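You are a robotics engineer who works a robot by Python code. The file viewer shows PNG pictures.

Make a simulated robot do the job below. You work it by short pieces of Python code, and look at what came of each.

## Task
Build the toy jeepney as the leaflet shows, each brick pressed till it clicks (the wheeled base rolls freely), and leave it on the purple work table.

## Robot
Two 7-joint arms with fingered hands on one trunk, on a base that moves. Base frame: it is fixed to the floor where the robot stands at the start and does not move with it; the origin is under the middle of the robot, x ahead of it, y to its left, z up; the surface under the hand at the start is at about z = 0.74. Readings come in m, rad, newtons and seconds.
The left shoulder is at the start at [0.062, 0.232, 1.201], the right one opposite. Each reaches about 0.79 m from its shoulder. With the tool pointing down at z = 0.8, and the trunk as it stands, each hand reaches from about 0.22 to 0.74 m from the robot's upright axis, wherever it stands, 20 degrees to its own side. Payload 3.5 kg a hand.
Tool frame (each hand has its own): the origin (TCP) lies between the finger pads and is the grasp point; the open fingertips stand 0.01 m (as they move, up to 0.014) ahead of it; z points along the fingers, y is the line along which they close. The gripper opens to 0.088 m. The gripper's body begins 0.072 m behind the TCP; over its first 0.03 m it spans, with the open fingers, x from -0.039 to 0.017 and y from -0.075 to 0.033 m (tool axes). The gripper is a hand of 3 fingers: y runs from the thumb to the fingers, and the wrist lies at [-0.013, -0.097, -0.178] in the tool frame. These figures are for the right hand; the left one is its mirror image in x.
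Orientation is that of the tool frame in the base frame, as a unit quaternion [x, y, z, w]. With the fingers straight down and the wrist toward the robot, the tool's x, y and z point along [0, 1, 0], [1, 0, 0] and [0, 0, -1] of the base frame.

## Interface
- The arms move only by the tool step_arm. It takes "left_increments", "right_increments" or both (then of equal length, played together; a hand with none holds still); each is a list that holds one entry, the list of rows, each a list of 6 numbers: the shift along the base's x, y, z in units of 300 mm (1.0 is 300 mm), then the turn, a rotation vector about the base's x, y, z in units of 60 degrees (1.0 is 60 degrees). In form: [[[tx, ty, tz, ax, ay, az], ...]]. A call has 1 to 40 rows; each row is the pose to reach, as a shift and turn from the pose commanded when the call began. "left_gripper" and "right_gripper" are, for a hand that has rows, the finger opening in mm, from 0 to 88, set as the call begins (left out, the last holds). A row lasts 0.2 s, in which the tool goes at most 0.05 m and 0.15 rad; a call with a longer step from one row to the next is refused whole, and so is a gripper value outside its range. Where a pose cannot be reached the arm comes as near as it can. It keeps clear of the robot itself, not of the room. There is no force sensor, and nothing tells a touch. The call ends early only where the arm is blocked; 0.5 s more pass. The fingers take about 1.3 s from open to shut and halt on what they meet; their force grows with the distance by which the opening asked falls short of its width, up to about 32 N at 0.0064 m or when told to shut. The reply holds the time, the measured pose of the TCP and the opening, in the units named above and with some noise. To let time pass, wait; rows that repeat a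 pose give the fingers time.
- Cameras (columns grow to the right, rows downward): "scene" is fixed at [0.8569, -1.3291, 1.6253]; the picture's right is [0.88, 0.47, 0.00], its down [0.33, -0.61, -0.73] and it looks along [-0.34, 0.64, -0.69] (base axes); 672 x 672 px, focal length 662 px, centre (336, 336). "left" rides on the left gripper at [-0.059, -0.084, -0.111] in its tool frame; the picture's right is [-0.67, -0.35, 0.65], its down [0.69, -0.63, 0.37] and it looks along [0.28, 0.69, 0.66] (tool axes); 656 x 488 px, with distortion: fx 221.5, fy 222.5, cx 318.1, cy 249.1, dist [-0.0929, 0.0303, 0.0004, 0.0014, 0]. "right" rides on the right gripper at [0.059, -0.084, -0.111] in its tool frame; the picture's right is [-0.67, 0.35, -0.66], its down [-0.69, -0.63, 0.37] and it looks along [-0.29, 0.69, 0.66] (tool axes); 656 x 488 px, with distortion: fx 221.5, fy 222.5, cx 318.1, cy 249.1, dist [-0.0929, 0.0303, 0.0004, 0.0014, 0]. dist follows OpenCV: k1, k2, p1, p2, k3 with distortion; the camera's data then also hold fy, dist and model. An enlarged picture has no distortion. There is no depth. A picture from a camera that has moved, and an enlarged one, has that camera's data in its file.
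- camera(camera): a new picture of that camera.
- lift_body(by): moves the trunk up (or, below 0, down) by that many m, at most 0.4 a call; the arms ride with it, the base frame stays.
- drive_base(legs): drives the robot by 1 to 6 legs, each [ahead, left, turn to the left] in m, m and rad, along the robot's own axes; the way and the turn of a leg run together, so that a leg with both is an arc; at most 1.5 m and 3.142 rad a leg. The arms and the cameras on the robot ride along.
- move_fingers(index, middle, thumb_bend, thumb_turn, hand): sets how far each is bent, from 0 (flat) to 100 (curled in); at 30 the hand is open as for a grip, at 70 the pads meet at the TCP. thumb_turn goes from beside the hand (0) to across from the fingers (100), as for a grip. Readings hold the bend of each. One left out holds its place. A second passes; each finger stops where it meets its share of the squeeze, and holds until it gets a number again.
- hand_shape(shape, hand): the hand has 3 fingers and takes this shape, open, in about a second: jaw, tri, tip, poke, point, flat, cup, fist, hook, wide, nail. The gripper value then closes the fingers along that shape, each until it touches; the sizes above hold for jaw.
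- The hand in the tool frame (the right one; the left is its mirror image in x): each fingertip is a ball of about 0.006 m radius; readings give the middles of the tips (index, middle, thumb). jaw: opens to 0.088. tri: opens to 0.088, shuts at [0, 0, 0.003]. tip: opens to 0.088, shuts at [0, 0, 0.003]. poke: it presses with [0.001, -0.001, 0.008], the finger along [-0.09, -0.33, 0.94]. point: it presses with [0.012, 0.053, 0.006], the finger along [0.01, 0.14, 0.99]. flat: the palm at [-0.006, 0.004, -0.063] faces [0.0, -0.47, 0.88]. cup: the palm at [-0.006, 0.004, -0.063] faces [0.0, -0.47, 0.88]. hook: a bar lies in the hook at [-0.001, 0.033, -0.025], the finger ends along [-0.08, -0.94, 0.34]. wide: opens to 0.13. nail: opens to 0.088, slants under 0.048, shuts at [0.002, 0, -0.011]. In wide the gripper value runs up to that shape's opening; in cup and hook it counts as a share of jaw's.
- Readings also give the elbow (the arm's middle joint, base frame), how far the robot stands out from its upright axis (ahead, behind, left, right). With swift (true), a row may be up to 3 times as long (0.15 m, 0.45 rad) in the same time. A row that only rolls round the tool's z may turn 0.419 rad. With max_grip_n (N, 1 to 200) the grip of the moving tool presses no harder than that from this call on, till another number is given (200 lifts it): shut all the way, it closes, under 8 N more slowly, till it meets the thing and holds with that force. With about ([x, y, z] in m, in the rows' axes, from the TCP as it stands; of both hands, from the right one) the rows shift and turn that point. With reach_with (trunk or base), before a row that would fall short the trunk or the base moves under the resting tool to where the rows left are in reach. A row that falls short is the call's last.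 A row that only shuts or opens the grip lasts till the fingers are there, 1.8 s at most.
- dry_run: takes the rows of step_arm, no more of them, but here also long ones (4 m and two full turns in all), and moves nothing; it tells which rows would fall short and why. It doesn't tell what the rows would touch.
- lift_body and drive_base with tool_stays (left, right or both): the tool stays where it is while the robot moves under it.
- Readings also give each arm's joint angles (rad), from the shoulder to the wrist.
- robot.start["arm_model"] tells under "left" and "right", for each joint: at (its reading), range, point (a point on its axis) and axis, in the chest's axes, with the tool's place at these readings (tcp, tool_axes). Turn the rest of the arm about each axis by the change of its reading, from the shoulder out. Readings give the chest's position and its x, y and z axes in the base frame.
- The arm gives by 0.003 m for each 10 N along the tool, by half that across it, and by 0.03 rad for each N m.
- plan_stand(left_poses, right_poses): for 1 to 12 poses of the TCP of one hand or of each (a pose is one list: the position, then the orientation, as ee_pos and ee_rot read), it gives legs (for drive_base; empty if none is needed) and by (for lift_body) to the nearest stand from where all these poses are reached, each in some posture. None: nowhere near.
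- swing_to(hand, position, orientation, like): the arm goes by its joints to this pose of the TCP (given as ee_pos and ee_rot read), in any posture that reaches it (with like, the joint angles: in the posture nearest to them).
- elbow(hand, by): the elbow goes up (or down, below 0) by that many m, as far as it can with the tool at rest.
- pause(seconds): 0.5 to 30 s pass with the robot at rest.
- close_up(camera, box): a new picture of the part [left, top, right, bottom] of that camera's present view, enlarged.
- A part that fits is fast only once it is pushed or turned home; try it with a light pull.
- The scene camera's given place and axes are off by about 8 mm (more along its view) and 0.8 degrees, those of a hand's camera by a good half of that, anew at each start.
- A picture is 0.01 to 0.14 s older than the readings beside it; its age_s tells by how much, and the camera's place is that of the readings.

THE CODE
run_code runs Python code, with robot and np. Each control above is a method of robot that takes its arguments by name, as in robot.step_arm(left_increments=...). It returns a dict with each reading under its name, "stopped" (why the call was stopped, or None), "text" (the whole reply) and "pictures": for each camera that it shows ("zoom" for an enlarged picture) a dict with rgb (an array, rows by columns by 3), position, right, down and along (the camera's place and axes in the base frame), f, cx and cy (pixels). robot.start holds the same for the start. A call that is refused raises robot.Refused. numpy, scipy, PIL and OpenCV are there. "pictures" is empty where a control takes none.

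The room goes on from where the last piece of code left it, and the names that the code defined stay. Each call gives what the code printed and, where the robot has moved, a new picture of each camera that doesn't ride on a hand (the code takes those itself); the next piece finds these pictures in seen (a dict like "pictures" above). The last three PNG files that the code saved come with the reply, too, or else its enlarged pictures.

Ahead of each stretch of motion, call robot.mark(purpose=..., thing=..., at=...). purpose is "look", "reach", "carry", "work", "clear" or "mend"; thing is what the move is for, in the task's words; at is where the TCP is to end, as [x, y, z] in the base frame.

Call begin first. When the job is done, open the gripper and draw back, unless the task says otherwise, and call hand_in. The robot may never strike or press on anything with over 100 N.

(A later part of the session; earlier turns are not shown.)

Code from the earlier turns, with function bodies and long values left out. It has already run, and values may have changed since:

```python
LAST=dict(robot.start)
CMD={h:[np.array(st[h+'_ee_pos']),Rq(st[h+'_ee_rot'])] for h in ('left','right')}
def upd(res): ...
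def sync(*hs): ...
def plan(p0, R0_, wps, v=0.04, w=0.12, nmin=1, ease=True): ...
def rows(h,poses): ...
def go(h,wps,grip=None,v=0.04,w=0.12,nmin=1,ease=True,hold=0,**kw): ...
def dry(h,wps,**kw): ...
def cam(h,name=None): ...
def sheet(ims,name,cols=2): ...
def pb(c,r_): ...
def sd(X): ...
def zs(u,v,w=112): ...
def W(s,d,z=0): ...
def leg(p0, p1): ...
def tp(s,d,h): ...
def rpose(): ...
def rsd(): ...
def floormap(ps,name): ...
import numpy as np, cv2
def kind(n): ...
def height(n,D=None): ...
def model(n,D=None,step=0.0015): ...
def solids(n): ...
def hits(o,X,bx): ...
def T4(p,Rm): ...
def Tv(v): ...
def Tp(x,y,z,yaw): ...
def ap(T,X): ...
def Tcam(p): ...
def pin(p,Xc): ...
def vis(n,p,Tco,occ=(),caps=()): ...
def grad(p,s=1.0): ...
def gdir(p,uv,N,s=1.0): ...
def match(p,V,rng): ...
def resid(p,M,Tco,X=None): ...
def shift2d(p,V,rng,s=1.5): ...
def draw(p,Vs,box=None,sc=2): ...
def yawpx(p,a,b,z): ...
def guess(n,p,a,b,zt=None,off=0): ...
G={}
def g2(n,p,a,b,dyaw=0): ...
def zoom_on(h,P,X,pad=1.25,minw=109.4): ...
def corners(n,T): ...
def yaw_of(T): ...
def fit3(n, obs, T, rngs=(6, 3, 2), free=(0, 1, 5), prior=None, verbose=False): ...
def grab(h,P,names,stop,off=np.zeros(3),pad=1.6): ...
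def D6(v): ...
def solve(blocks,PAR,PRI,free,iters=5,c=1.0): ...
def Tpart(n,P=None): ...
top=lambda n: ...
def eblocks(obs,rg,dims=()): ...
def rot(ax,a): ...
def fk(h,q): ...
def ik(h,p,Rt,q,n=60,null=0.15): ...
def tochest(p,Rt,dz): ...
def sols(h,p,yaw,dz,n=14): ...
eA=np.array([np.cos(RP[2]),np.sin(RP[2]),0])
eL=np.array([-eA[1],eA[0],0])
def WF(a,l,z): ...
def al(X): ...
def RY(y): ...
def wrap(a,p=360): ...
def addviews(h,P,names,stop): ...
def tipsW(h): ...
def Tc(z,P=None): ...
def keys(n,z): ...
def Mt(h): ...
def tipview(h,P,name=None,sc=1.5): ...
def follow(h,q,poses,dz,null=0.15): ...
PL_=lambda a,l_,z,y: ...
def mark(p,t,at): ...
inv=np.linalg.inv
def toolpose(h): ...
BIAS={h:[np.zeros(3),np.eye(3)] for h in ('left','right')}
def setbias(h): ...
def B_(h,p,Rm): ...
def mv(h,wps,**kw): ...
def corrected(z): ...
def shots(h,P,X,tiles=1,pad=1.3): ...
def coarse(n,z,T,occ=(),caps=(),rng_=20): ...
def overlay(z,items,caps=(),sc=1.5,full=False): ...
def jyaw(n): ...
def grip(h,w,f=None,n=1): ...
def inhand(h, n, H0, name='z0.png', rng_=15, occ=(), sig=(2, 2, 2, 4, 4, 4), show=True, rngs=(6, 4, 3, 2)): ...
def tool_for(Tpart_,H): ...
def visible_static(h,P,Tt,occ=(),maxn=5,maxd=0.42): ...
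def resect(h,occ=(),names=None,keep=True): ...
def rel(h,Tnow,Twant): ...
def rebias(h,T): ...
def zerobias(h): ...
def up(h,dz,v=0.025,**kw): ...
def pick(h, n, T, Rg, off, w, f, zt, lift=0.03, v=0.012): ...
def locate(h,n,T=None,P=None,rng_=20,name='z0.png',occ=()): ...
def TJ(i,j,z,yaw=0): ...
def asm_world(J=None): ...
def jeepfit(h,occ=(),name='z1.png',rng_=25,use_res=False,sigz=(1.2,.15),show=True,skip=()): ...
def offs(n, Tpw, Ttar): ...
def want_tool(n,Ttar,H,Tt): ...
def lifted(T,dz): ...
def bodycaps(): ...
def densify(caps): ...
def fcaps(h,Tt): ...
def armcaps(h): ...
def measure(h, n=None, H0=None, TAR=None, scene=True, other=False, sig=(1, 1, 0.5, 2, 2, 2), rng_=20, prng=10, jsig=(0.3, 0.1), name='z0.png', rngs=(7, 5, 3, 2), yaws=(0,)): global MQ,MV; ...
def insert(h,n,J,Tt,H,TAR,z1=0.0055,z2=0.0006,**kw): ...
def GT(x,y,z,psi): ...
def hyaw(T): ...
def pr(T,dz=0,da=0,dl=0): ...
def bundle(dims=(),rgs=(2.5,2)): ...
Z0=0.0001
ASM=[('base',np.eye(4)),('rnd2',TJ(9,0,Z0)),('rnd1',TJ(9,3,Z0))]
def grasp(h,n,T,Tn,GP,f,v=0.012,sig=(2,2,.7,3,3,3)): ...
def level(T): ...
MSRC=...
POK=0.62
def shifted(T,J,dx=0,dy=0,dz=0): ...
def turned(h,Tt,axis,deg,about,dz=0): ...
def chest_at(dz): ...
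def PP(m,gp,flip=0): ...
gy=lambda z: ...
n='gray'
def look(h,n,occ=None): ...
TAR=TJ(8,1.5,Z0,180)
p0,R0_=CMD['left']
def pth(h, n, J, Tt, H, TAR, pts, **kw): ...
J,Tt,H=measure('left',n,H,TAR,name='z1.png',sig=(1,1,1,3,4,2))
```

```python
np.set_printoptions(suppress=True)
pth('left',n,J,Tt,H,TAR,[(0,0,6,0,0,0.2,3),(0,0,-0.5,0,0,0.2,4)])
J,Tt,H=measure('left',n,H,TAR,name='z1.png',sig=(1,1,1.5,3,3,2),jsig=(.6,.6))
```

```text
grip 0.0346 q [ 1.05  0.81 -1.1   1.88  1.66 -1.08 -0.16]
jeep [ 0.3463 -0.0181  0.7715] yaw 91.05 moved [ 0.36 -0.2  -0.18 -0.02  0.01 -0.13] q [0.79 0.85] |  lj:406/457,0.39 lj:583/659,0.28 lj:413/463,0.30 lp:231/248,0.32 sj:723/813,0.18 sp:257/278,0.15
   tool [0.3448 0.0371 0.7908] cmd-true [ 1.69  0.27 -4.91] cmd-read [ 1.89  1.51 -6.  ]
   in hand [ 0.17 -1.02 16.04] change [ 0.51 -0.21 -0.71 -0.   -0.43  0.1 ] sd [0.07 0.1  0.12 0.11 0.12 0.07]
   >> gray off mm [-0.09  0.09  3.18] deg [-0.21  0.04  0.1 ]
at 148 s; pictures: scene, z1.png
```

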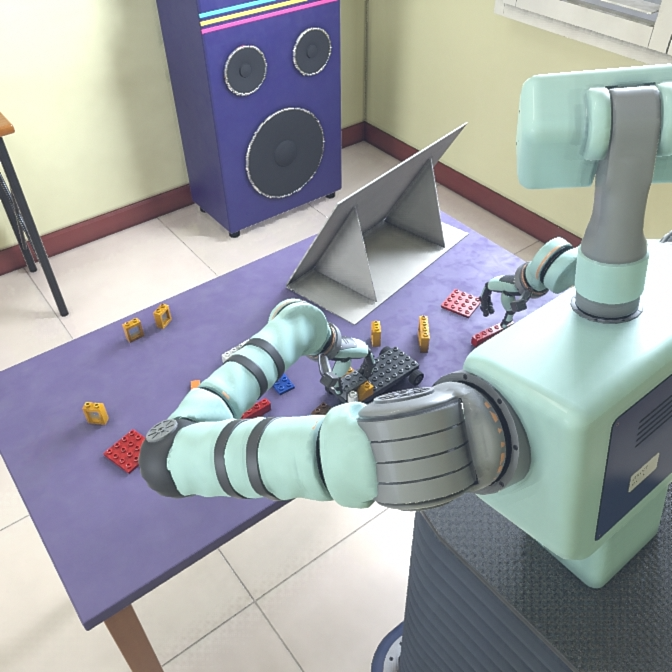

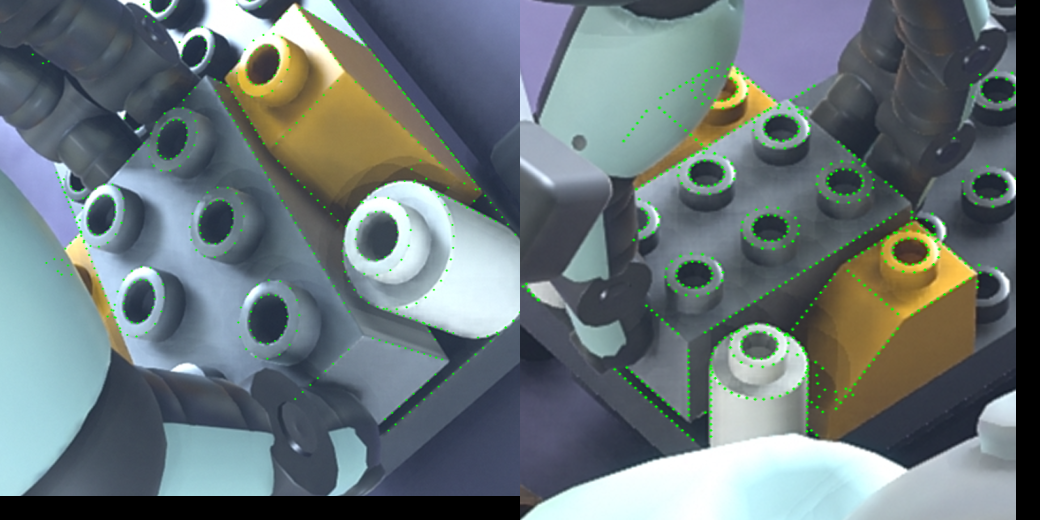

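```python
up('left',-0.0072,v=0.0018,ease=False)
J,Tt,H=measure('left',n,H,TAR,name='z1.png',sig=(1,1,2,3,3,2),jsig=(.6,.6))
```

```text
left at [ 0.4954 -0.6348  0.7879] err mm [ 2.9 -0.5  9.2] deg [ 0.23  0.32 -0.09] grip 0.0345
jeep [ 0.346  -0.0183  0.772 ] yaw 91.05 moved [-0.35 -0.22  0.28  0.01  0.02  0.01] q [0.79 0.88] |  lj:396/455,0.34 lj:573/655,0.32 lj:388/449,0.28 lp:232/245,0.34 sj:788/895,0.19 sp:250/271,0.19
   tool [0.344  0.0366 0.7873] cmd-true [ 2.49  0.78 -8.65] cmd-read [ 2.88  0.74 -9.2 ]
   in hand [ 0.68 -1.13 15.46] change [ 0.48 -0.09 -0.58  0.12  0.21  0.38] sd [0.08 0.1  0.12 0.12 0.12 0.07]
   >> gray off mm [ 0.08  0.15 -0.19] deg [ 0.05  0.11 -0.15]
at 149 s; pictures: scene, z1.png
```

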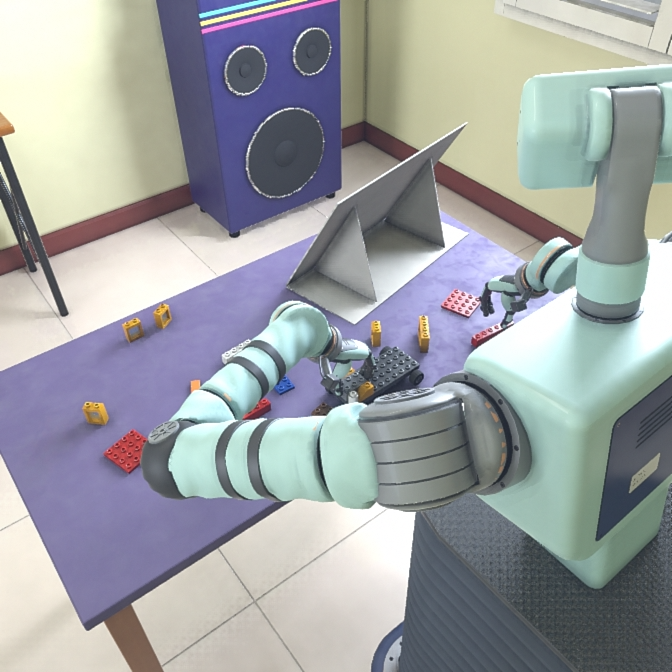

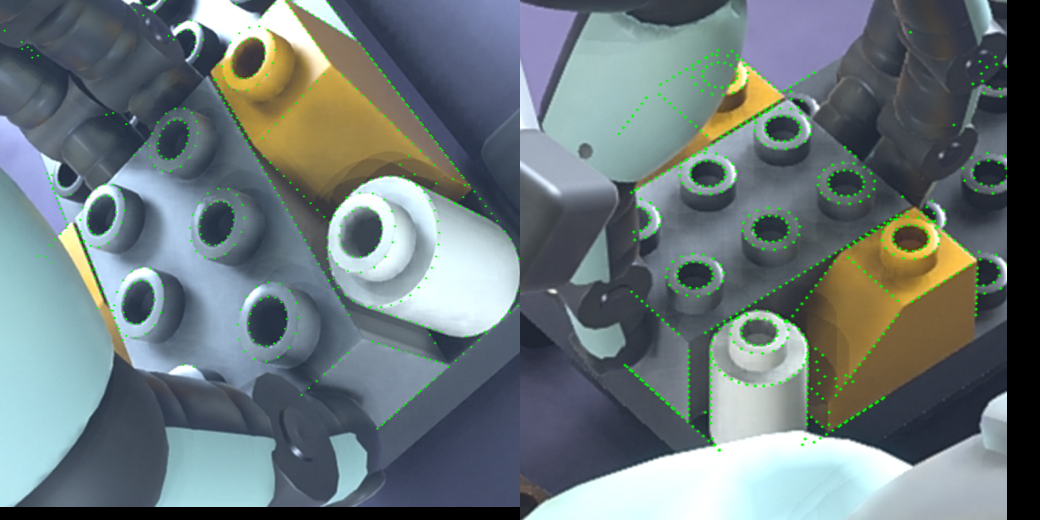

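```python
up('left',0.0092,v=0.0045,ease=False)
J,Tt,H=measure('left',n,H,TAR,name='z1.png',sig=(1,1,2,3,3,2),jsig=(2,3))
```

```text
left at [ 0.4927 -0.6355  0.7897] err mm [ 0.2 -1.2  1.8] deg [-0.15  0.16 -0.09] grip 0.0344
jeep [ 0.3476 -0.0171  0.7715] yaw 89.94 moved [ 1.61  1.16 -0.19  0.13 -0.34 -1.12] q [0.78 0.89] |  lj:398/458,0.33 lj:586/663,0.31 lj:438/496,0.28 lp:229/241,0.34 sj:748/850,0.19 sp:248/267,0.19
   tool [0.346  0.038  0.7884] cmd-true [ 0.51 -0.59 -0.45] cmd-read [ 0.67 -0.97 -1.8 ]
   in hand [ 1.35 -1.04 16.63] change [ 0.58  0.08  1.17 -0.03  0.51  1.18] sd [0.08 0.1  0.12 0.12 0.12 0.07]
   >> gray off mm [-0.06  0.1   0.03] deg [ 0.09  0.13 -0.19]
at 150 s; pictures: scene, z1.png
```

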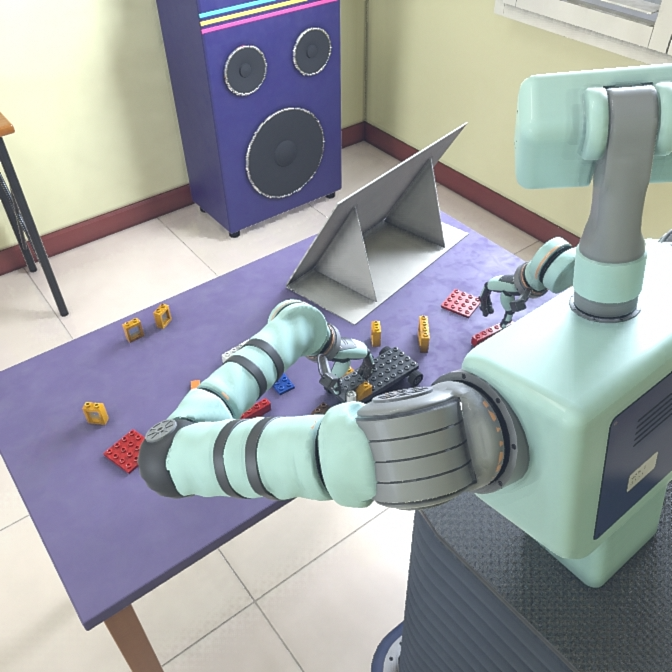

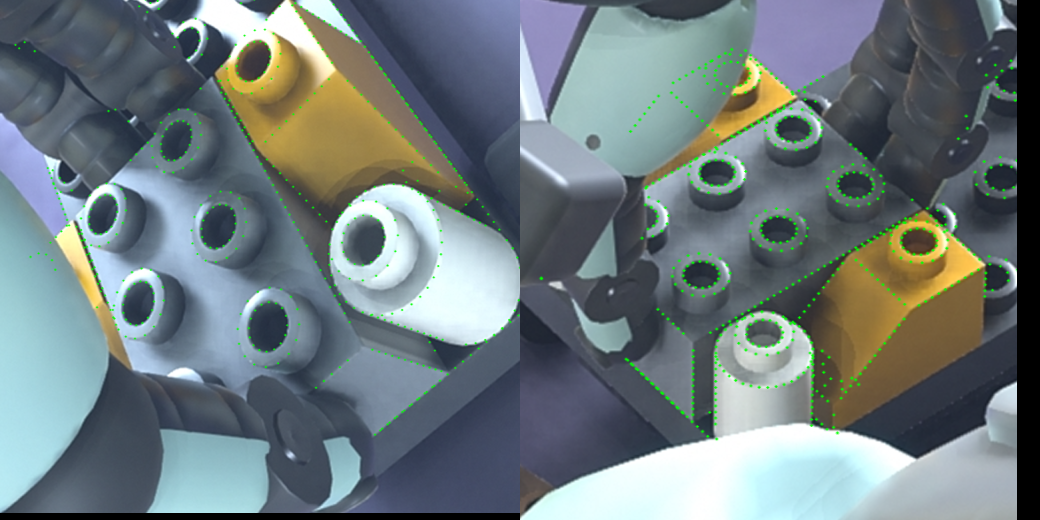

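```python
up('left',-0.0008,v=0.003,ease=False)
ASM.append((n,TAR))
mark('clear','gray 2x3 brick',Tt[:3,3]+[0,0,0.035])
grip('left',62); up('left',0.036)
def shape(h,s):
    res=upd(robot.hand_shape(shape=s,hand=h)); print(s,LAST[h+'_grip_width'],LAST[h+'_fingertips'],LAST[h+'_bend'])
n='blue'; GP=GT(0,0,0.016,0); Tg=G[n]@GP; print(hyaw(Tg))
mark('reach','blue 1x4 brick',Tg[:3,3])
shape('left','tip')
BIAS['left']=[eA*0.0015+eL*0.0005+[0,0,-0.002],np.eye(3)]
mv('left',[(WF(0.355,0.15,0.825),RY(-82)),pr(Tg,0.05,0,-0.01),pr(Tg,0.028)],grip=78,v=0.035)
print(LAST['left_fingertips'])
T,Tn=look('left',n); P=cam('left','l.png'); tipview('left',P,'z1.png');
```

```text
left at [ 0.4943 -0.6347  0.7901] err mm [ 1.8 -0.4  3. ] deg [-0.01  0.25 -0.09] grip 0.0344
grip 0.0623 tips [[-0.005, 0.0381, 0.0032], [0.0084, 0.0372, 0.0034], [-0.0001, -0.039, 0.002]] bend [42.0, 42.0, 42.0, 99.0] t 152.2
left at [ 0.496  -0.6338  0.8262] err mm [3.5 0.5 3.1] deg [ 0.1   0.23 -0.09] grip 0.062
-74.43730338619854
tip 0.0809 [[-0.0005, 0.0474, 0.0026], [0.0081, -0.0024, -0.0377], [-0.0004, -0.0506, 0.0006]] [31.0, 92.0, 33.0, 98.0]
left at [ 0.3788 -0.8341  0.7835] err mm [3.8 0.7 1.5] deg [-0.13 -0.22 -0.23] grip 0.0775
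   true [0.3715 0.2667 0.7842] miss mm [-2.3 -0.7  0.2] [-0.07 -0.34 -0.28] elbow [0.13 0.51 1.05] q [ 0.7  1.3 -0.9  1.8  2.1 -1.  -0.6]
[[0.0005, 0.0444, 0.0034], [0.0079, -0.003, -0.0398], [-0.0005, -0.0446, 0.0018]]
blue at [0.3729 0.2684 0.74  ] yaw -74.56 moved mm [-0.9  1. ] -0.12 fit [304.     0.19   0.98]
resect ['blue', 'brown'] res [0.2, 0.4] sd [0.2  0.1  0.2  0.05 0.06 0.02]
   true [0.3724 0.2658 0.7843] | cam-true [-0.8  1.  -0.1] | read-true [-0.3  0.  -0.8] | cmd-true [ 2.9  2.1 -2.3] rot [-0.08  0.09  0.15]
blue at [0.3738 0.2674 0.74  ] yaw -74.45 moved mm [-0.  0.] -0.02 fit [305.     0.2    0.99]
at 157 s; pictures: scene, z0.png, l.png, z1.png
```

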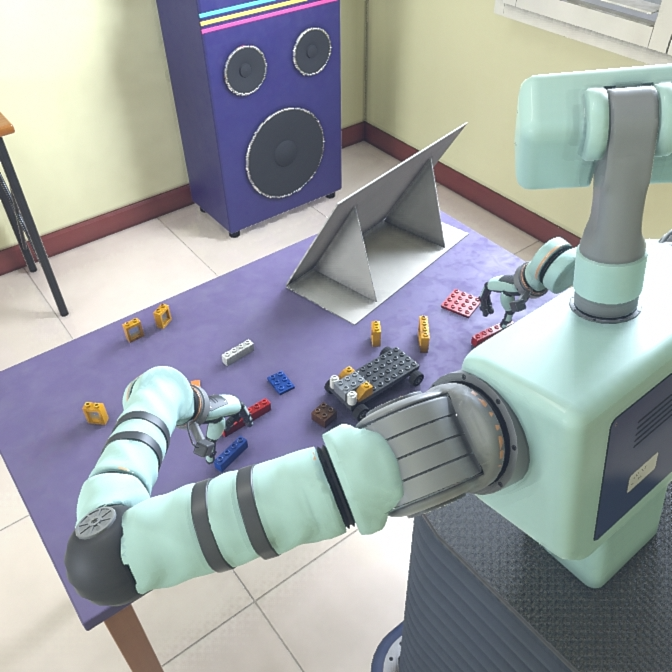

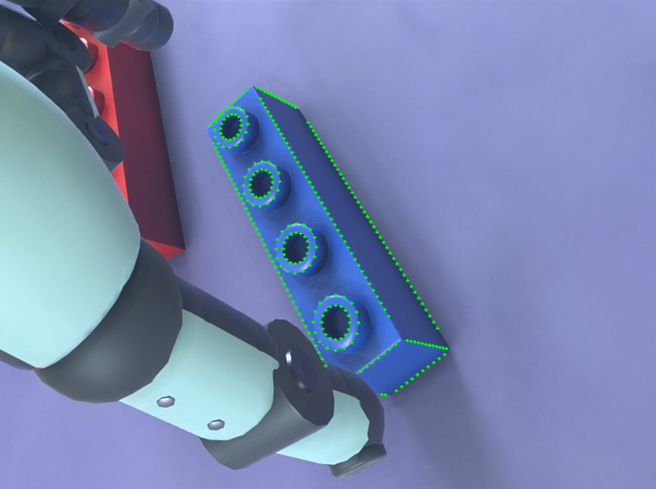

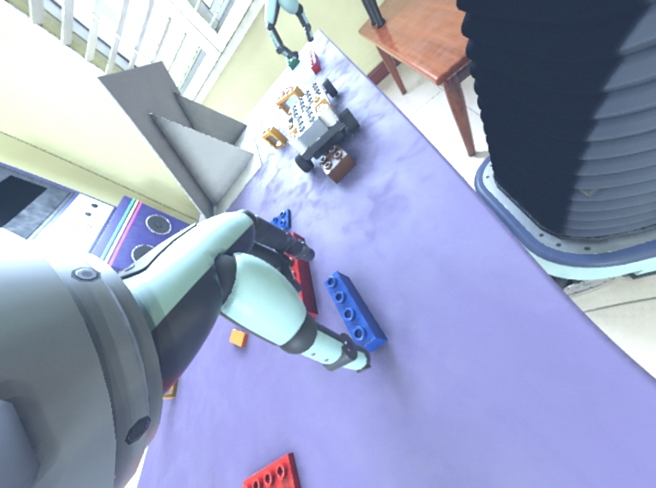

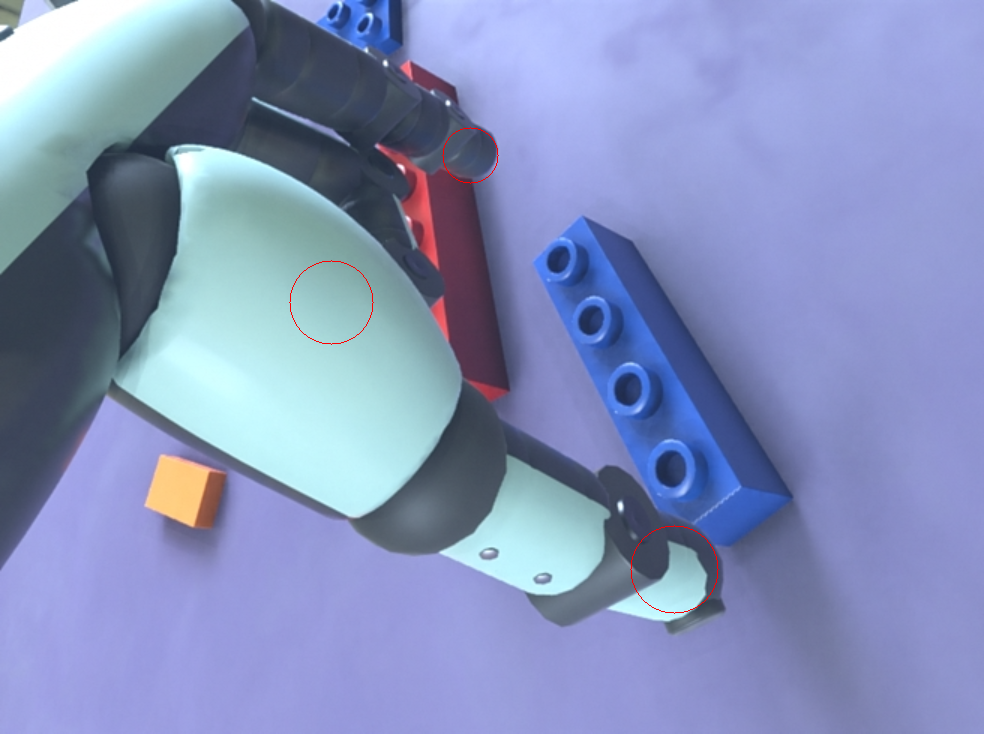

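```python
GP=GT(0,0,0.0155,0)
Tw,HELD=grasp('left',n,T,Tn,GP,24)
TAR=TJ(6,1.5,Z0,-90); Jb=G['base']; Tpl=shifted(Jb@TAR,Jb,-0.010)@inv(HELD); print(hyaw(Tpl))
assert 0.05<LAST['left_grip_width']<0.068
mark('carry','blue 1x4 brick',(Jb@TAR@inv(HELD))[:3,3])
wps=[pr(Tw,0.045),(WF(0.36,0.14,0.835),RY(-40)),pr(Tpl,0.045),pr(Tpl,0.011)]
t=dry('left',wps+[pr(Tpl)]); print(t); assert 'every' in t
mv('left',wps,v=0.03,w=0.12)
J,Tt,H=measure('left',n,HELD,TAR,name='z1.png',sig=(1.5,1.5,.7,3,4,4))
```

```text
left at [ 0.3751 -0.8349  0.7553] err mm [2.  0.8 2.1] deg [-0.01 -0.03  0.11] grip 0.0775
grip 0.0571 tips [[-0.0013, 0.0345, 0.0036], [0.0068, -0.0029, -0.0436], [0.0004, -0.0337, 0.0026]] bend [43.0, 97.0, 46.0, 100.0] t 159.5
blue in hand: change mm/deg [-0.73  2.39 -0.38  0.18 -0.2   0.22] sd [0.08 0.13 0.15 0.14 0.11 0.08] fit 269 0.18 0.91
0.15304705766584448
every row is in reach
left at [ 0.5108 -0.5983  0.7987] err mm [ 3.  -0.1  2.8] deg [-0.14  0.14 -0.07] grip 0.0557
   true [ 0.3434 -0.0023  0.7984] miss mm [-1.8  0.1  0.5] [ 0.01  0.15 -0.02] elbow [0.24 0.3  0.94] q [ 1.1  0.4 -1.2  2.   1.1 -2.2  2.3]
jeep [ 0.3461 -0.0164  0.7718] yaw 90.02 moved [-1.48  0.72  0.07  0.    0.05  0.08] q [0.86 0.78] |  lj:558/580,0.30 lj:529/599,0.33 lj:236/295,0.36 lp:268/279,0.39
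   tool [ 0.3436 -0.0023  0.7975] cmd-true [ 3.13  0.41 -1.56] cmd-read [ 2.82  1.05 -2.79]
   in hand [-0.41  2.39 15.37] change [ 0.39 -0.02  0.26 -0.31 -0.21 -2.32] sd [0.09 0.15 0.17 0.15 0.14 0.08]
   >> blue off mm [ -0.05 -10.27  10.25] deg [-0.2  -0.58  2.22]
at 164 s; pictures: scene, z0.png, z1.png
```

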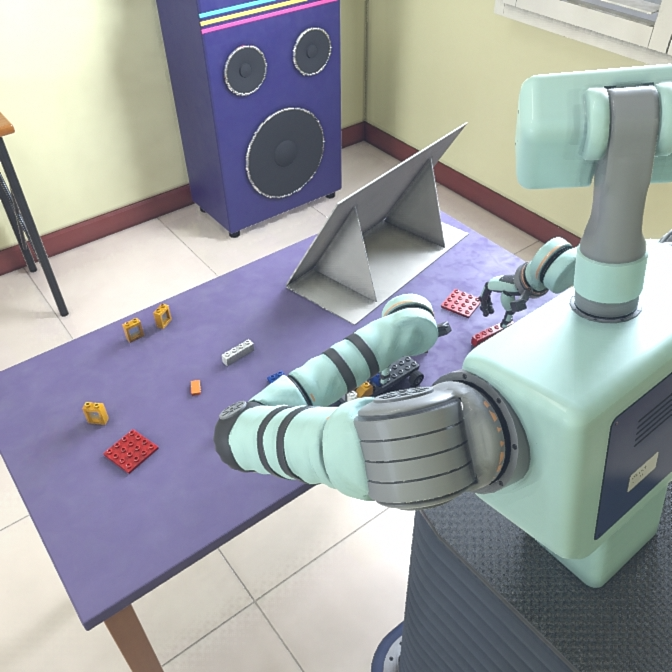

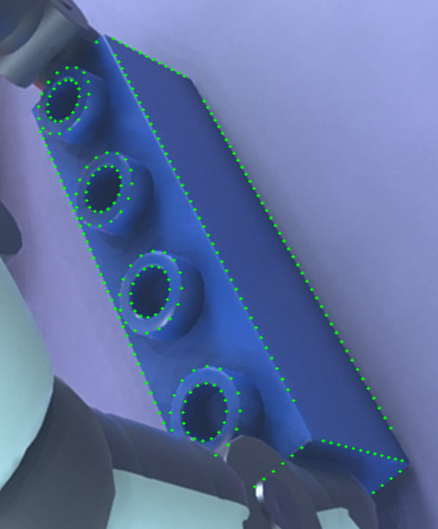

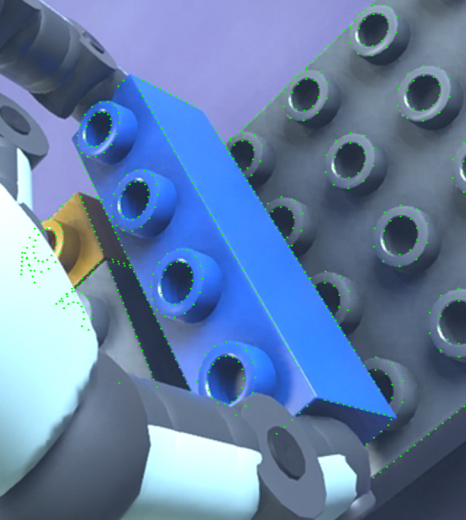

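```python
mark('work','blue 1x4 brick',want_tool(n,J@TAR,H,Tt)[:3,3])
pth('left',n,J,Tt,H,TAR,[(0,-2,7,0,0,0,2),(0,0.4,6,0,0,0,2),(0,0.3,0,0,0,0,4)])
J,Tt,H=measure('left',n,H,TAR,name='z1.png',sig=(1,1,1.5,3,3,3),jsig=(.6,.6))
```

```text
grip 0.0557 q [ 1.04  0.49 -1.2   2.03  1.04 -2.11  2.22]
jeep [ 0.3468 -0.0134  0.7716] yaw 90.04 moved [ 0.7   2.96 -0.1   0.02  0.04  0.02] q [0.87 0.9 ] |  lj:577/600,0.27 lj:596/656,0.31 lj:304/353,0.35 lp:272/280,0.29
   tool [0.3445 0.0085 0.7897] cmd-true [ 2.39  0.24 -3.99] cmd-read [ 2.68  0.3  -4.71]
   in hand [ 1.56  2.1  14.25] change [ 1.05 -0.28 -1.08  0.2   5.47  1.67] sd [0.1  0.17 0.18 0.16 0.12 0.08]
   >> blue off mm [-0.16 -0.51  3.73] deg [ 5.51 -0.09 -1.72]
at 166 s; pictures: scene, z1.png
```

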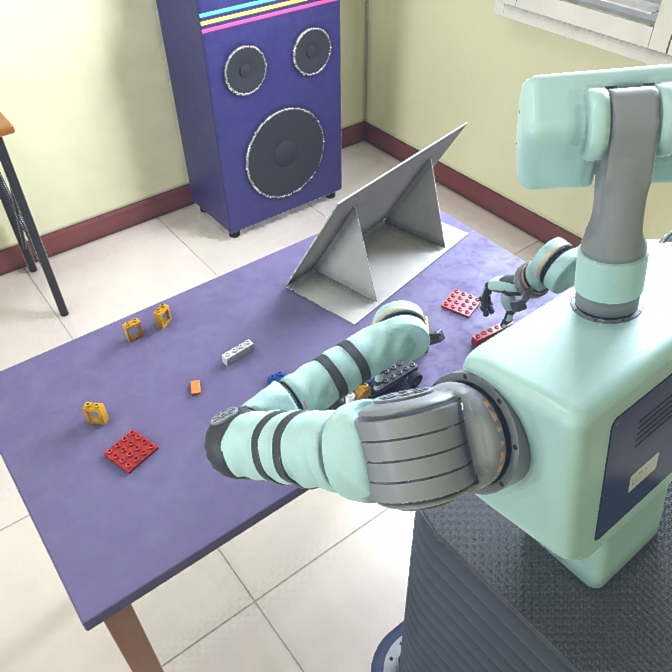

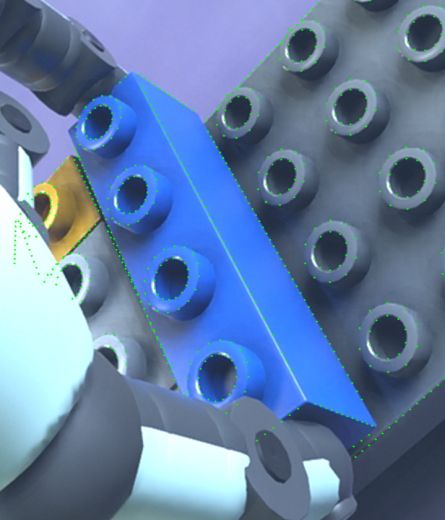

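```python
mark('mend','blue 1x4 brick',Tt[:3,3]+[0,0,0.003])
up('left',0.0058,v=0.003,ease=False)
Hg=H.copy(); Hg=T4([-0.0004,0.0023,0.0153],HELD[:3,:3])
J,Tt,H=measure('left',n,Hg,TAR,name='z1.png',sig=(1.5,1.5,1,3,4,3))
```

```text
left at [ 0.506  -0.6076  0.7935] err mm [2.6 0.2 2. ] deg [-0.08  0.09 -0.12] grip 0.0557
jeep [ 0.3459 -0.0116  0.7718] yaw 89.59 moved [-0.95  1.85  0.13 -0.03  0.03 -0.45] q [0.87 0.89] |  lj:560/581,0.31 lj:595/659,0.32 lj:303/360,0.33 lp:272/284,0.30 sj:149/157,0.13
   tool [0.3441 0.0077 0.7936] cmd-true [ 2.75  1.01 -2.09] cmd-read [ 2.28  1.22 -2.01]
   in hand [ 0.27  2.15 14.69] change [ 0.23 -0.04 -0.6   0.8   2.61  7.09] sd [0.08 0.14 0.17 0.15 0.13 0.1 ]
   >> blue off mm [ 0.23 -4.43  6.97] deg [ 2.86  1.24 -9.12]
at 167 s; pictures: scene, z1.png
```

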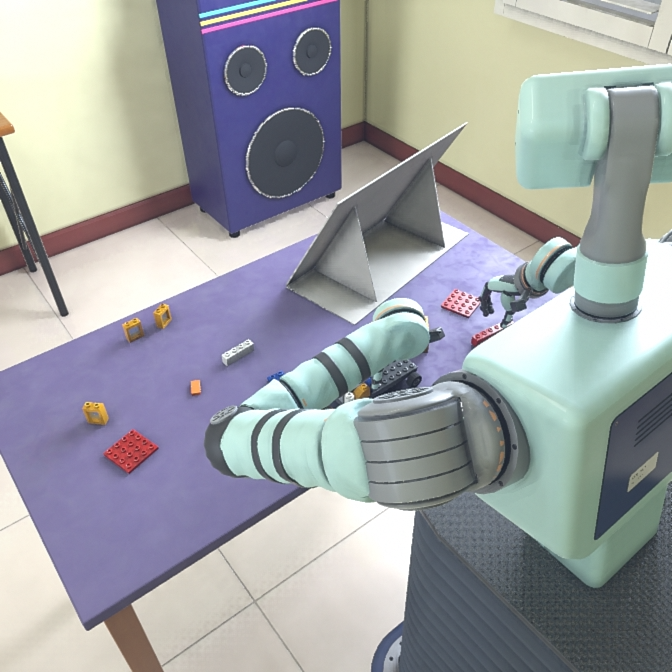

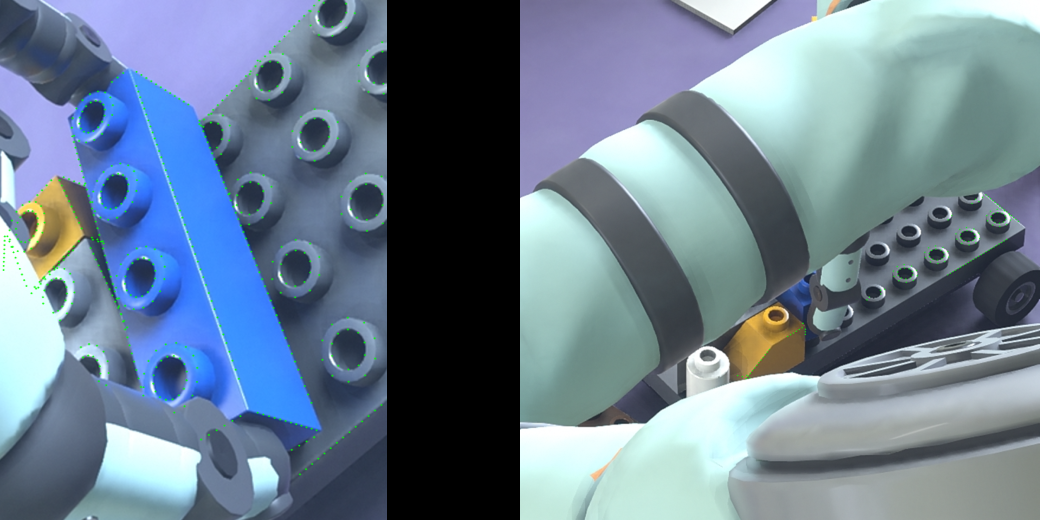

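```python
print(LAST['left_fingertips'])
go('left',[(CMD['left'][0]-J[:3,0]*0.002+[0,0,0.001],CMD['left'][1])],v=0.001,ease=False,grip=0,max_grip_n=8)
print(LAST['left_fingertips'])
J,Tt,H=measure('left',n,H,TAR,name='z1.png',sig=(1.5,1.5,1,3,4,5))
```

```text
[[-0.0019, 0.0366, 0.0037], [0.007, -0.0025, -0.0502], [0.0036, -0.0346, 0.0021]]
left at [ 0.5062 -0.6071  0.7956] err mm [ 2.  -1.1  3.1] deg [-0.18  0.03 -0.12] grip 0.0596
[[-0.0001, 0.0359, 0.0034], [0.007, -0.0025, -0.0502], [-0.0015, -0.0345, 0.0031]]
jeep [ 0.3459 -0.0116  0.7717] yaw 89.58 moved [ 0.05  0.    0.04 -0.02  0.01 -0.01] q [0.84 0.74] |  lj:573/601,0.28 lj:552/632,0.30 lj:259/332,0.30 lp:273/282,0.34 sj:150/157,0.14 sp:11/11,0.28
   tool [0.3441 0.0067 0.7945] cmd-true [ 2.8  -0.02 -2.04] cmd-read [ 2.25 -0.24 -3.11]
   in hand [-1.09  1.76 14.88] change [-0.95 -0.44  0.18 -0.42 -2.36 -8.38] sd [0.03 0.05 0.06 0.1  0.14 0.06]
   >> blue off mm [-0.31 -6.76  7.81] deg [ 0.44  0.87 -0.73]
at 168 s; pictures: scene, z1.png
```

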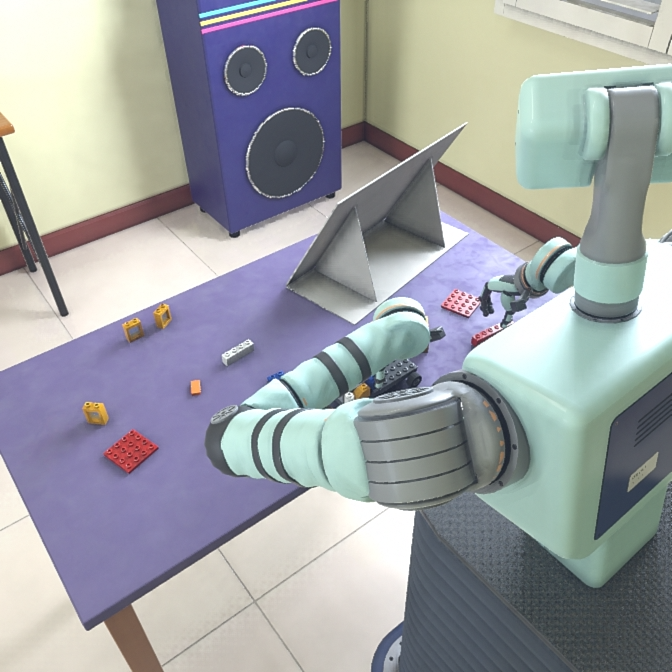

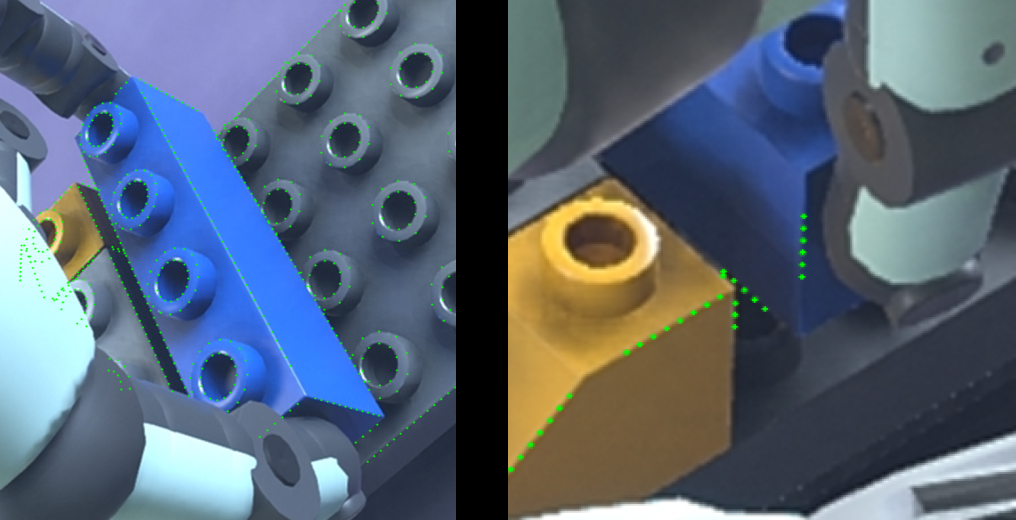

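```python
mark('work','blue 1x4 brick',want_tool(n,J@TAR,H,Tt)[:3,3])
pth('left',n,J,Tt,H,TAR,[(0,-2,6.5,0,0,0,2),(0,-0.7,5.5,0,0,0,2)])
J,Tt,H=measure('left',n,H,TAR,name='z1.png',sig=(1,1,1,2,2,3))
```

```text
grip 0.0605 q [ 1.03  0.5  -1.19  2.05  1.04 -2.13  2.23]
jeep [ 0.3459 -0.0112  0.7717] yaw 89.59 moved [-0.01  0.37 -0.   -0.03  0.    0.01] q [0.89 0.86] |  lj:591/610,0.27 lj:605/643,0.31 lj:307/342,0.32 lp:266/273,0.28
   tool [0.3435 0.0128 0.7921] cmd-true [ 3.53  0.09 -1.99] cmd-read [ 2.89  0.9  -2.36]
   in hand [-0.97  1.42 15.01] change [ 0.07 -0.35  0.13 -0.08  0.29  0.85] sd [0.09 0.16 0.18 0.15 0.13 0.09]
   >> blue off mm [-1.12 -1.04  5.35] deg [ 0.35  0.22 -0.7 ]
at 169 s; pictures: scene, z1.png
```

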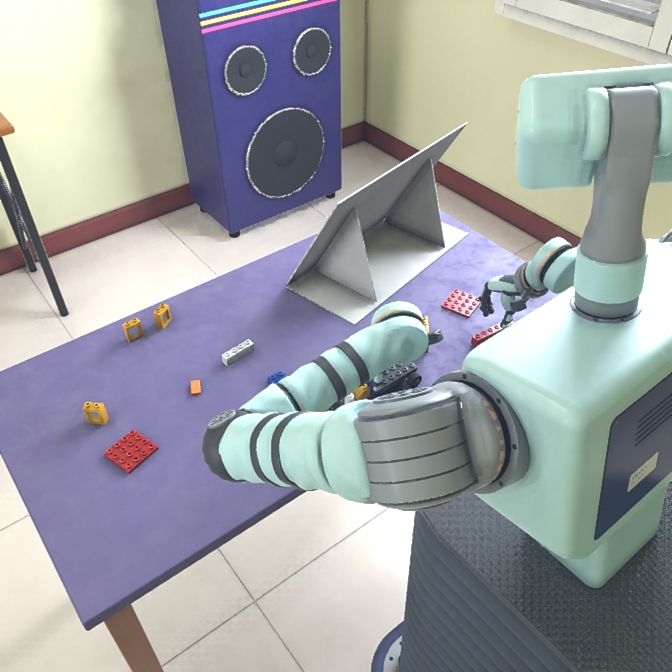

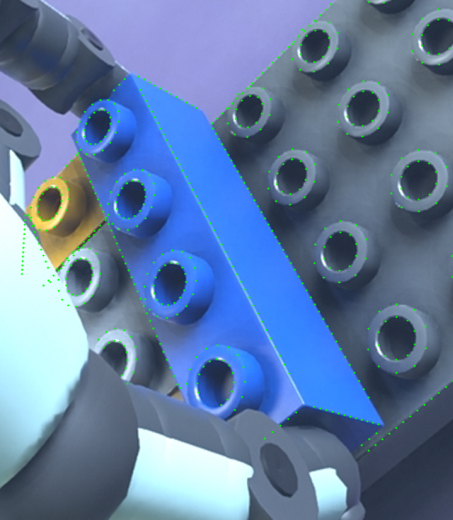

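```python
pth('left',n,J,Tt,H,TAR,[(0,-0.15,5.0,0,0,0,3),(0,-0.1,1.8,0,0,0,3)])
J,Tt,H=measure('left',n,H,TAR,name='z1.png',sig=(1,1,1,2,3,3),jsig=(.5,.5))
```

```text
grip 0.0602 q [ 1.02  0.5  -1.2   2.05  1.03 -2.12  2.23]
jeep [ 0.3455 -0.0116  0.7717] yaw 89.7 moved [-0.43 -0.35 -0.02  0.05  0.1   0.11] q [0.89 0.8 ] |  lj:590/611,0.27 lj:594/644,0.32 lj:303/340,0.32 lp:273/283,0.36
   tool [0.3443 0.0135 0.7896] cmd-true [ 3.73  0.31 -2.98] cmd-read [ 3.31  1.1  -3.02]
   in hand [-0.65  1.67 14.99] change [ 0.59  0.18 -0.02 -0.45 -1.62  0.06] sd [0.09 0.15 0.18 0.15 0.14 0.09]
   >> blue off mm [0.52 0.4  2.79] deg [-1.51 -0.54 -0.35]
at 170 s; pictures: scene, z1.png
```

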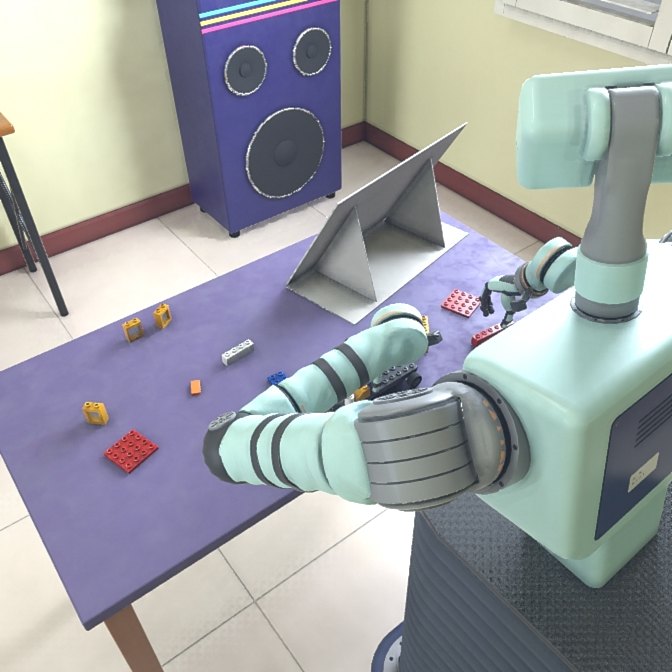

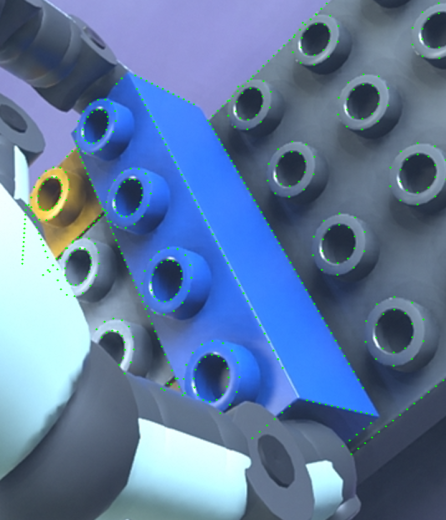

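```python
grip('left',0,18)
up('left',-0.0072,v=0.0016,ease=False)
J,Tt,H=measure('left',n,H,TAR,name='z1.png',sig=(1,1,2.5,3,3,3),jsig=(.5,.5))
```

```text
grip 0.057 tips [[-0.0003, 0.0353, 0.0035], [0.0064, -0.0021, -0.0473], [-0.0001, -0.0351, 0.0027]] bend [43.0, 100.0, 45.0, 100.0] t 171.1
left at [ 0.503  -0.613   0.7855] err mm [ 2.7 -0.9  6.1] deg [-0.05 -0.1  -0.12] grip 0.0549
jeep [ 0.3456 -0.011   0.7715] yaw 89.79 moved [ 0.17  0.61 -0.19  0.02  0.04  0.09] q [0.88 0.83] |  lj:558/575,0.27 lj:575/639,0.31 lj:301/356,0.31 lp:185/195,0.40
   tool [0.3447 0.0142 0.7847] cmd-true [ 3.34 -0.34 -5.31] cmd-read [ 2.81  0.23 -6.12]
   in hand [ 0.67  3.26 15.4 ] change [ 0.96  1.43  0.41 -0.97  2.16  0.73] sd [0.21 0.3  0.32 0.25 0.26 0.14]
   >> blue off mm [ 2.46  1.71 -2.29] deg [ 0.56 -1.66 -1.06]
at 173 s; pictures: scene, z1.png
```

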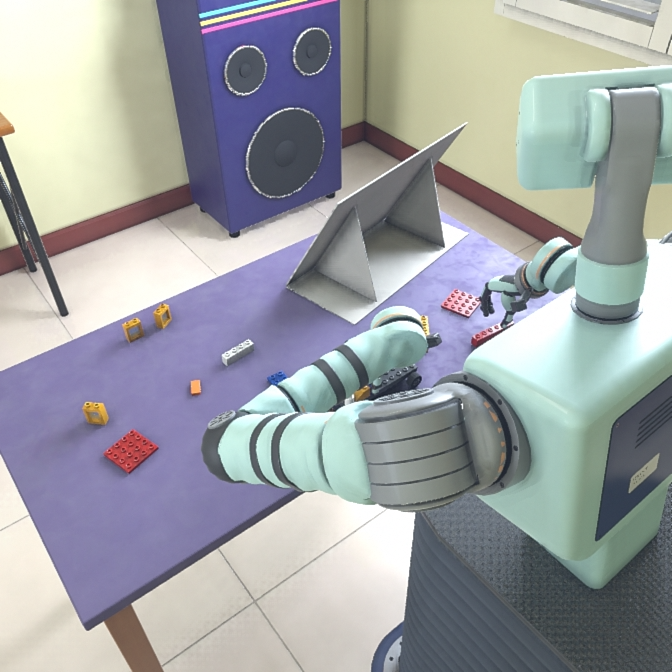

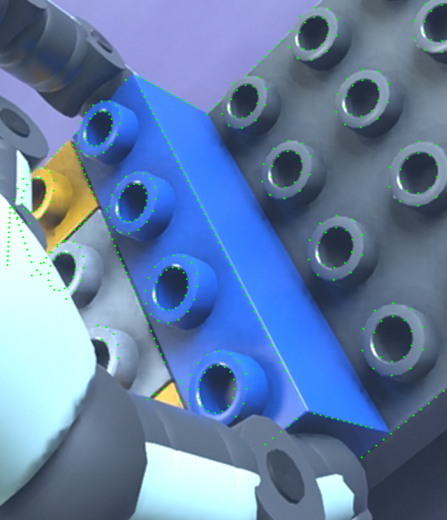

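```python
MSRC=MSRC.replace("    MV=views\n","    for v in views: v['C']=Cx(v,Q)\n    MV=views\n"); exec(MSRC)
def seat(n,J,TAR,name='z1.png',z0=(0.,1.,2.5),asm=None,views=None):
    asm=ASM if asm is None else asm; best=None; pv=[v for v in (views or MV) if v['role']=='p']
    for zz in z0:
        Q={'p':np.array([0,0,zz,0,0,0.])}; PR={'p':(np.zeros(6),np.array([.05,.05,5,4,4,.1]))}
        for rg in (5,3,2,2):
            B=[];Vs=[]
            for v in pv:
                Ti=inv(v['C']); cp=[(ap(Ti,a),ap(Ti,b),r_) for a,b,r_ in v['caps']]
                V=vis(n,v['z'],Ti@J@TAR@D6(Q['p']),[(m,Ti@J@T) for m,T in asm if m!=n],cp); M=match(v['z'],V,rg); Vs.append(V)
                if M is not None and len(M['X'])>10: B.append((['p'],(lambda Q_,v=v,M=M,Ti=Ti:resid(v['z'],M,Ti@J@TAR@D6(Q_['p']))*M['w']/0.5),True))
            solve(B,Q,PR,['p'],4,c=max(1.5,rg/2))
        r_=np.concatenate([b[1](Q) for b in B]); sc=(abs(r_)<1.5).sum()
        if best is None or sc>best[0]: best=(sc,Q['p'].copy(),Vs,len(r_),np.median(abs(r_))*.5)
    v=best[1]; nx,ny,_=kind(n); zc=[(D6(v)@[x*nx*.008,y*ny*.008,0,1])[2]*1e3 for x in (-1,1) for y in (-1,1)]
    print('   SEAT',n,'z',v[2].round(2),'xy',v[:2].round(2),'tilt',v[3:].round(2),'corners',np.round(zc,2),'fit',best[0],best[3],round(best[4],2))
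    ims=[]
    for vv,V in zip(pv,best[2]):
        if len(V['uv'])>5: im=draw(vv['z'],[V],sc=2); ims.append(cv2.resize(im,None,fx=520/max(im.shape),fy=520/max(im.shape),interpolation=cv2.INTER_AREA))
    if name: sheet(ims,name,len(ims))
    return v
def check(h,n,TAR,Tt,dz=0,**kw):
    H0=inv(toolpose(h)[0])@lifted(G['base']@TAR,dz); global POK; p=POK; POK=0
    try: J,Tt,H=measure(h,n,H0,None,sig=(1.5,1.5,1.5,2,2,1),**dict(dict(jsig=(1,1.5)),**kw))
    finally: POK=p
    v=seat(n,J,TAR); return J,Tt,inv(Tt)@J@TAR@D6(v)
J,Tt,H=check('left',n,TAR,Tt,other=True)
```

```text
jeep [ 0.3456 -0.011   0.7712] yaw 89.79 moved [-0.02  0.01 -0.53  0.04  0.05 -0.  ] q [0.88 0.72] |  lj:557/576,0.28 lj:574/633,0.28 lj:299/349,0.34 lp:264/277,0.47
   tool [0.3447 0.0142 0.7843] cmd-true [ 3.36 -0.34 -4.97] cmd-read [ 2.81  0.23 -6.12]
   in hand [-0.71  1.24 13.49] change [ 0.44  0.28  1.72 -0.21 -0.49  0.32] sd [0.09 0.16 0.19 0.16 0.13 0.09]
   SEAT blue z 0.02 xy [-0.04  0.11] tilt [ 0.18 -0.13 -0.04] corners [-0.07 -0.02  0.07  0.12] fit 180 266 0.53
at 173 s; pictures: z0.png, z1.png
```

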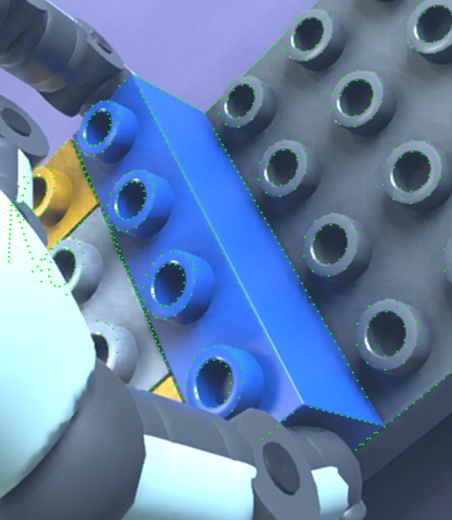

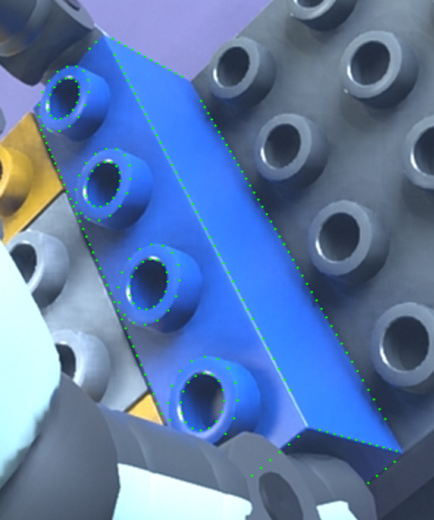

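```python
p0,R0_=CMD['left']
go('left',[(p0-[0,0,0.002],R0_)],v=0.001,ease=False)
up('left',0.0075,v=0.004,ease=False)
J,Tt,H=check('left',n,TAR,Tt,jsig=(2,3))
```

```text
left at [ 0.5032 -0.6125  0.7852] err mm [ 2.9 -0.4  7.8] deg [-0.05 -0.1  -0.12] grip 0.0545
left at [ 0.5025 -0.6111  0.7868] err mm [2.2 1.  1.9] deg [-0.24 -0.23 -0.12] grip 0.0547
jeep [ 0.3469 -0.0123  0.7715] yaw 89.34 moved [ 1.27 -1.37 -0.23 -0.05  0.16 -0.45] q [0.89 0.7 ] |  lj:568/582,0.26 lj:570/628,0.29 lj:306/349,0.32 lp:267/279,0.41
   tool [0.3462 0.0129 0.7856] cmd-true [ 1.86  0.94 -0.71] cmd-read [ 1.6   1.78 -1.92]
   in hand [-0.87  1.14 14.29] change [-0.97  1.73  0.6  -0.09 -0.61  0.7 ] sd [0.09 0.14 0.17 0.15 0.13 0.09]
   SEAT blue z 0.02 xy [-0.05  0.11] tilt [ 0.31 -0.09 -0.08] corners [-0.07  0.01  0.02  0.11] fit 200 268 0.44
at 174 s; pictures: scene, z0.png, z1.png
```

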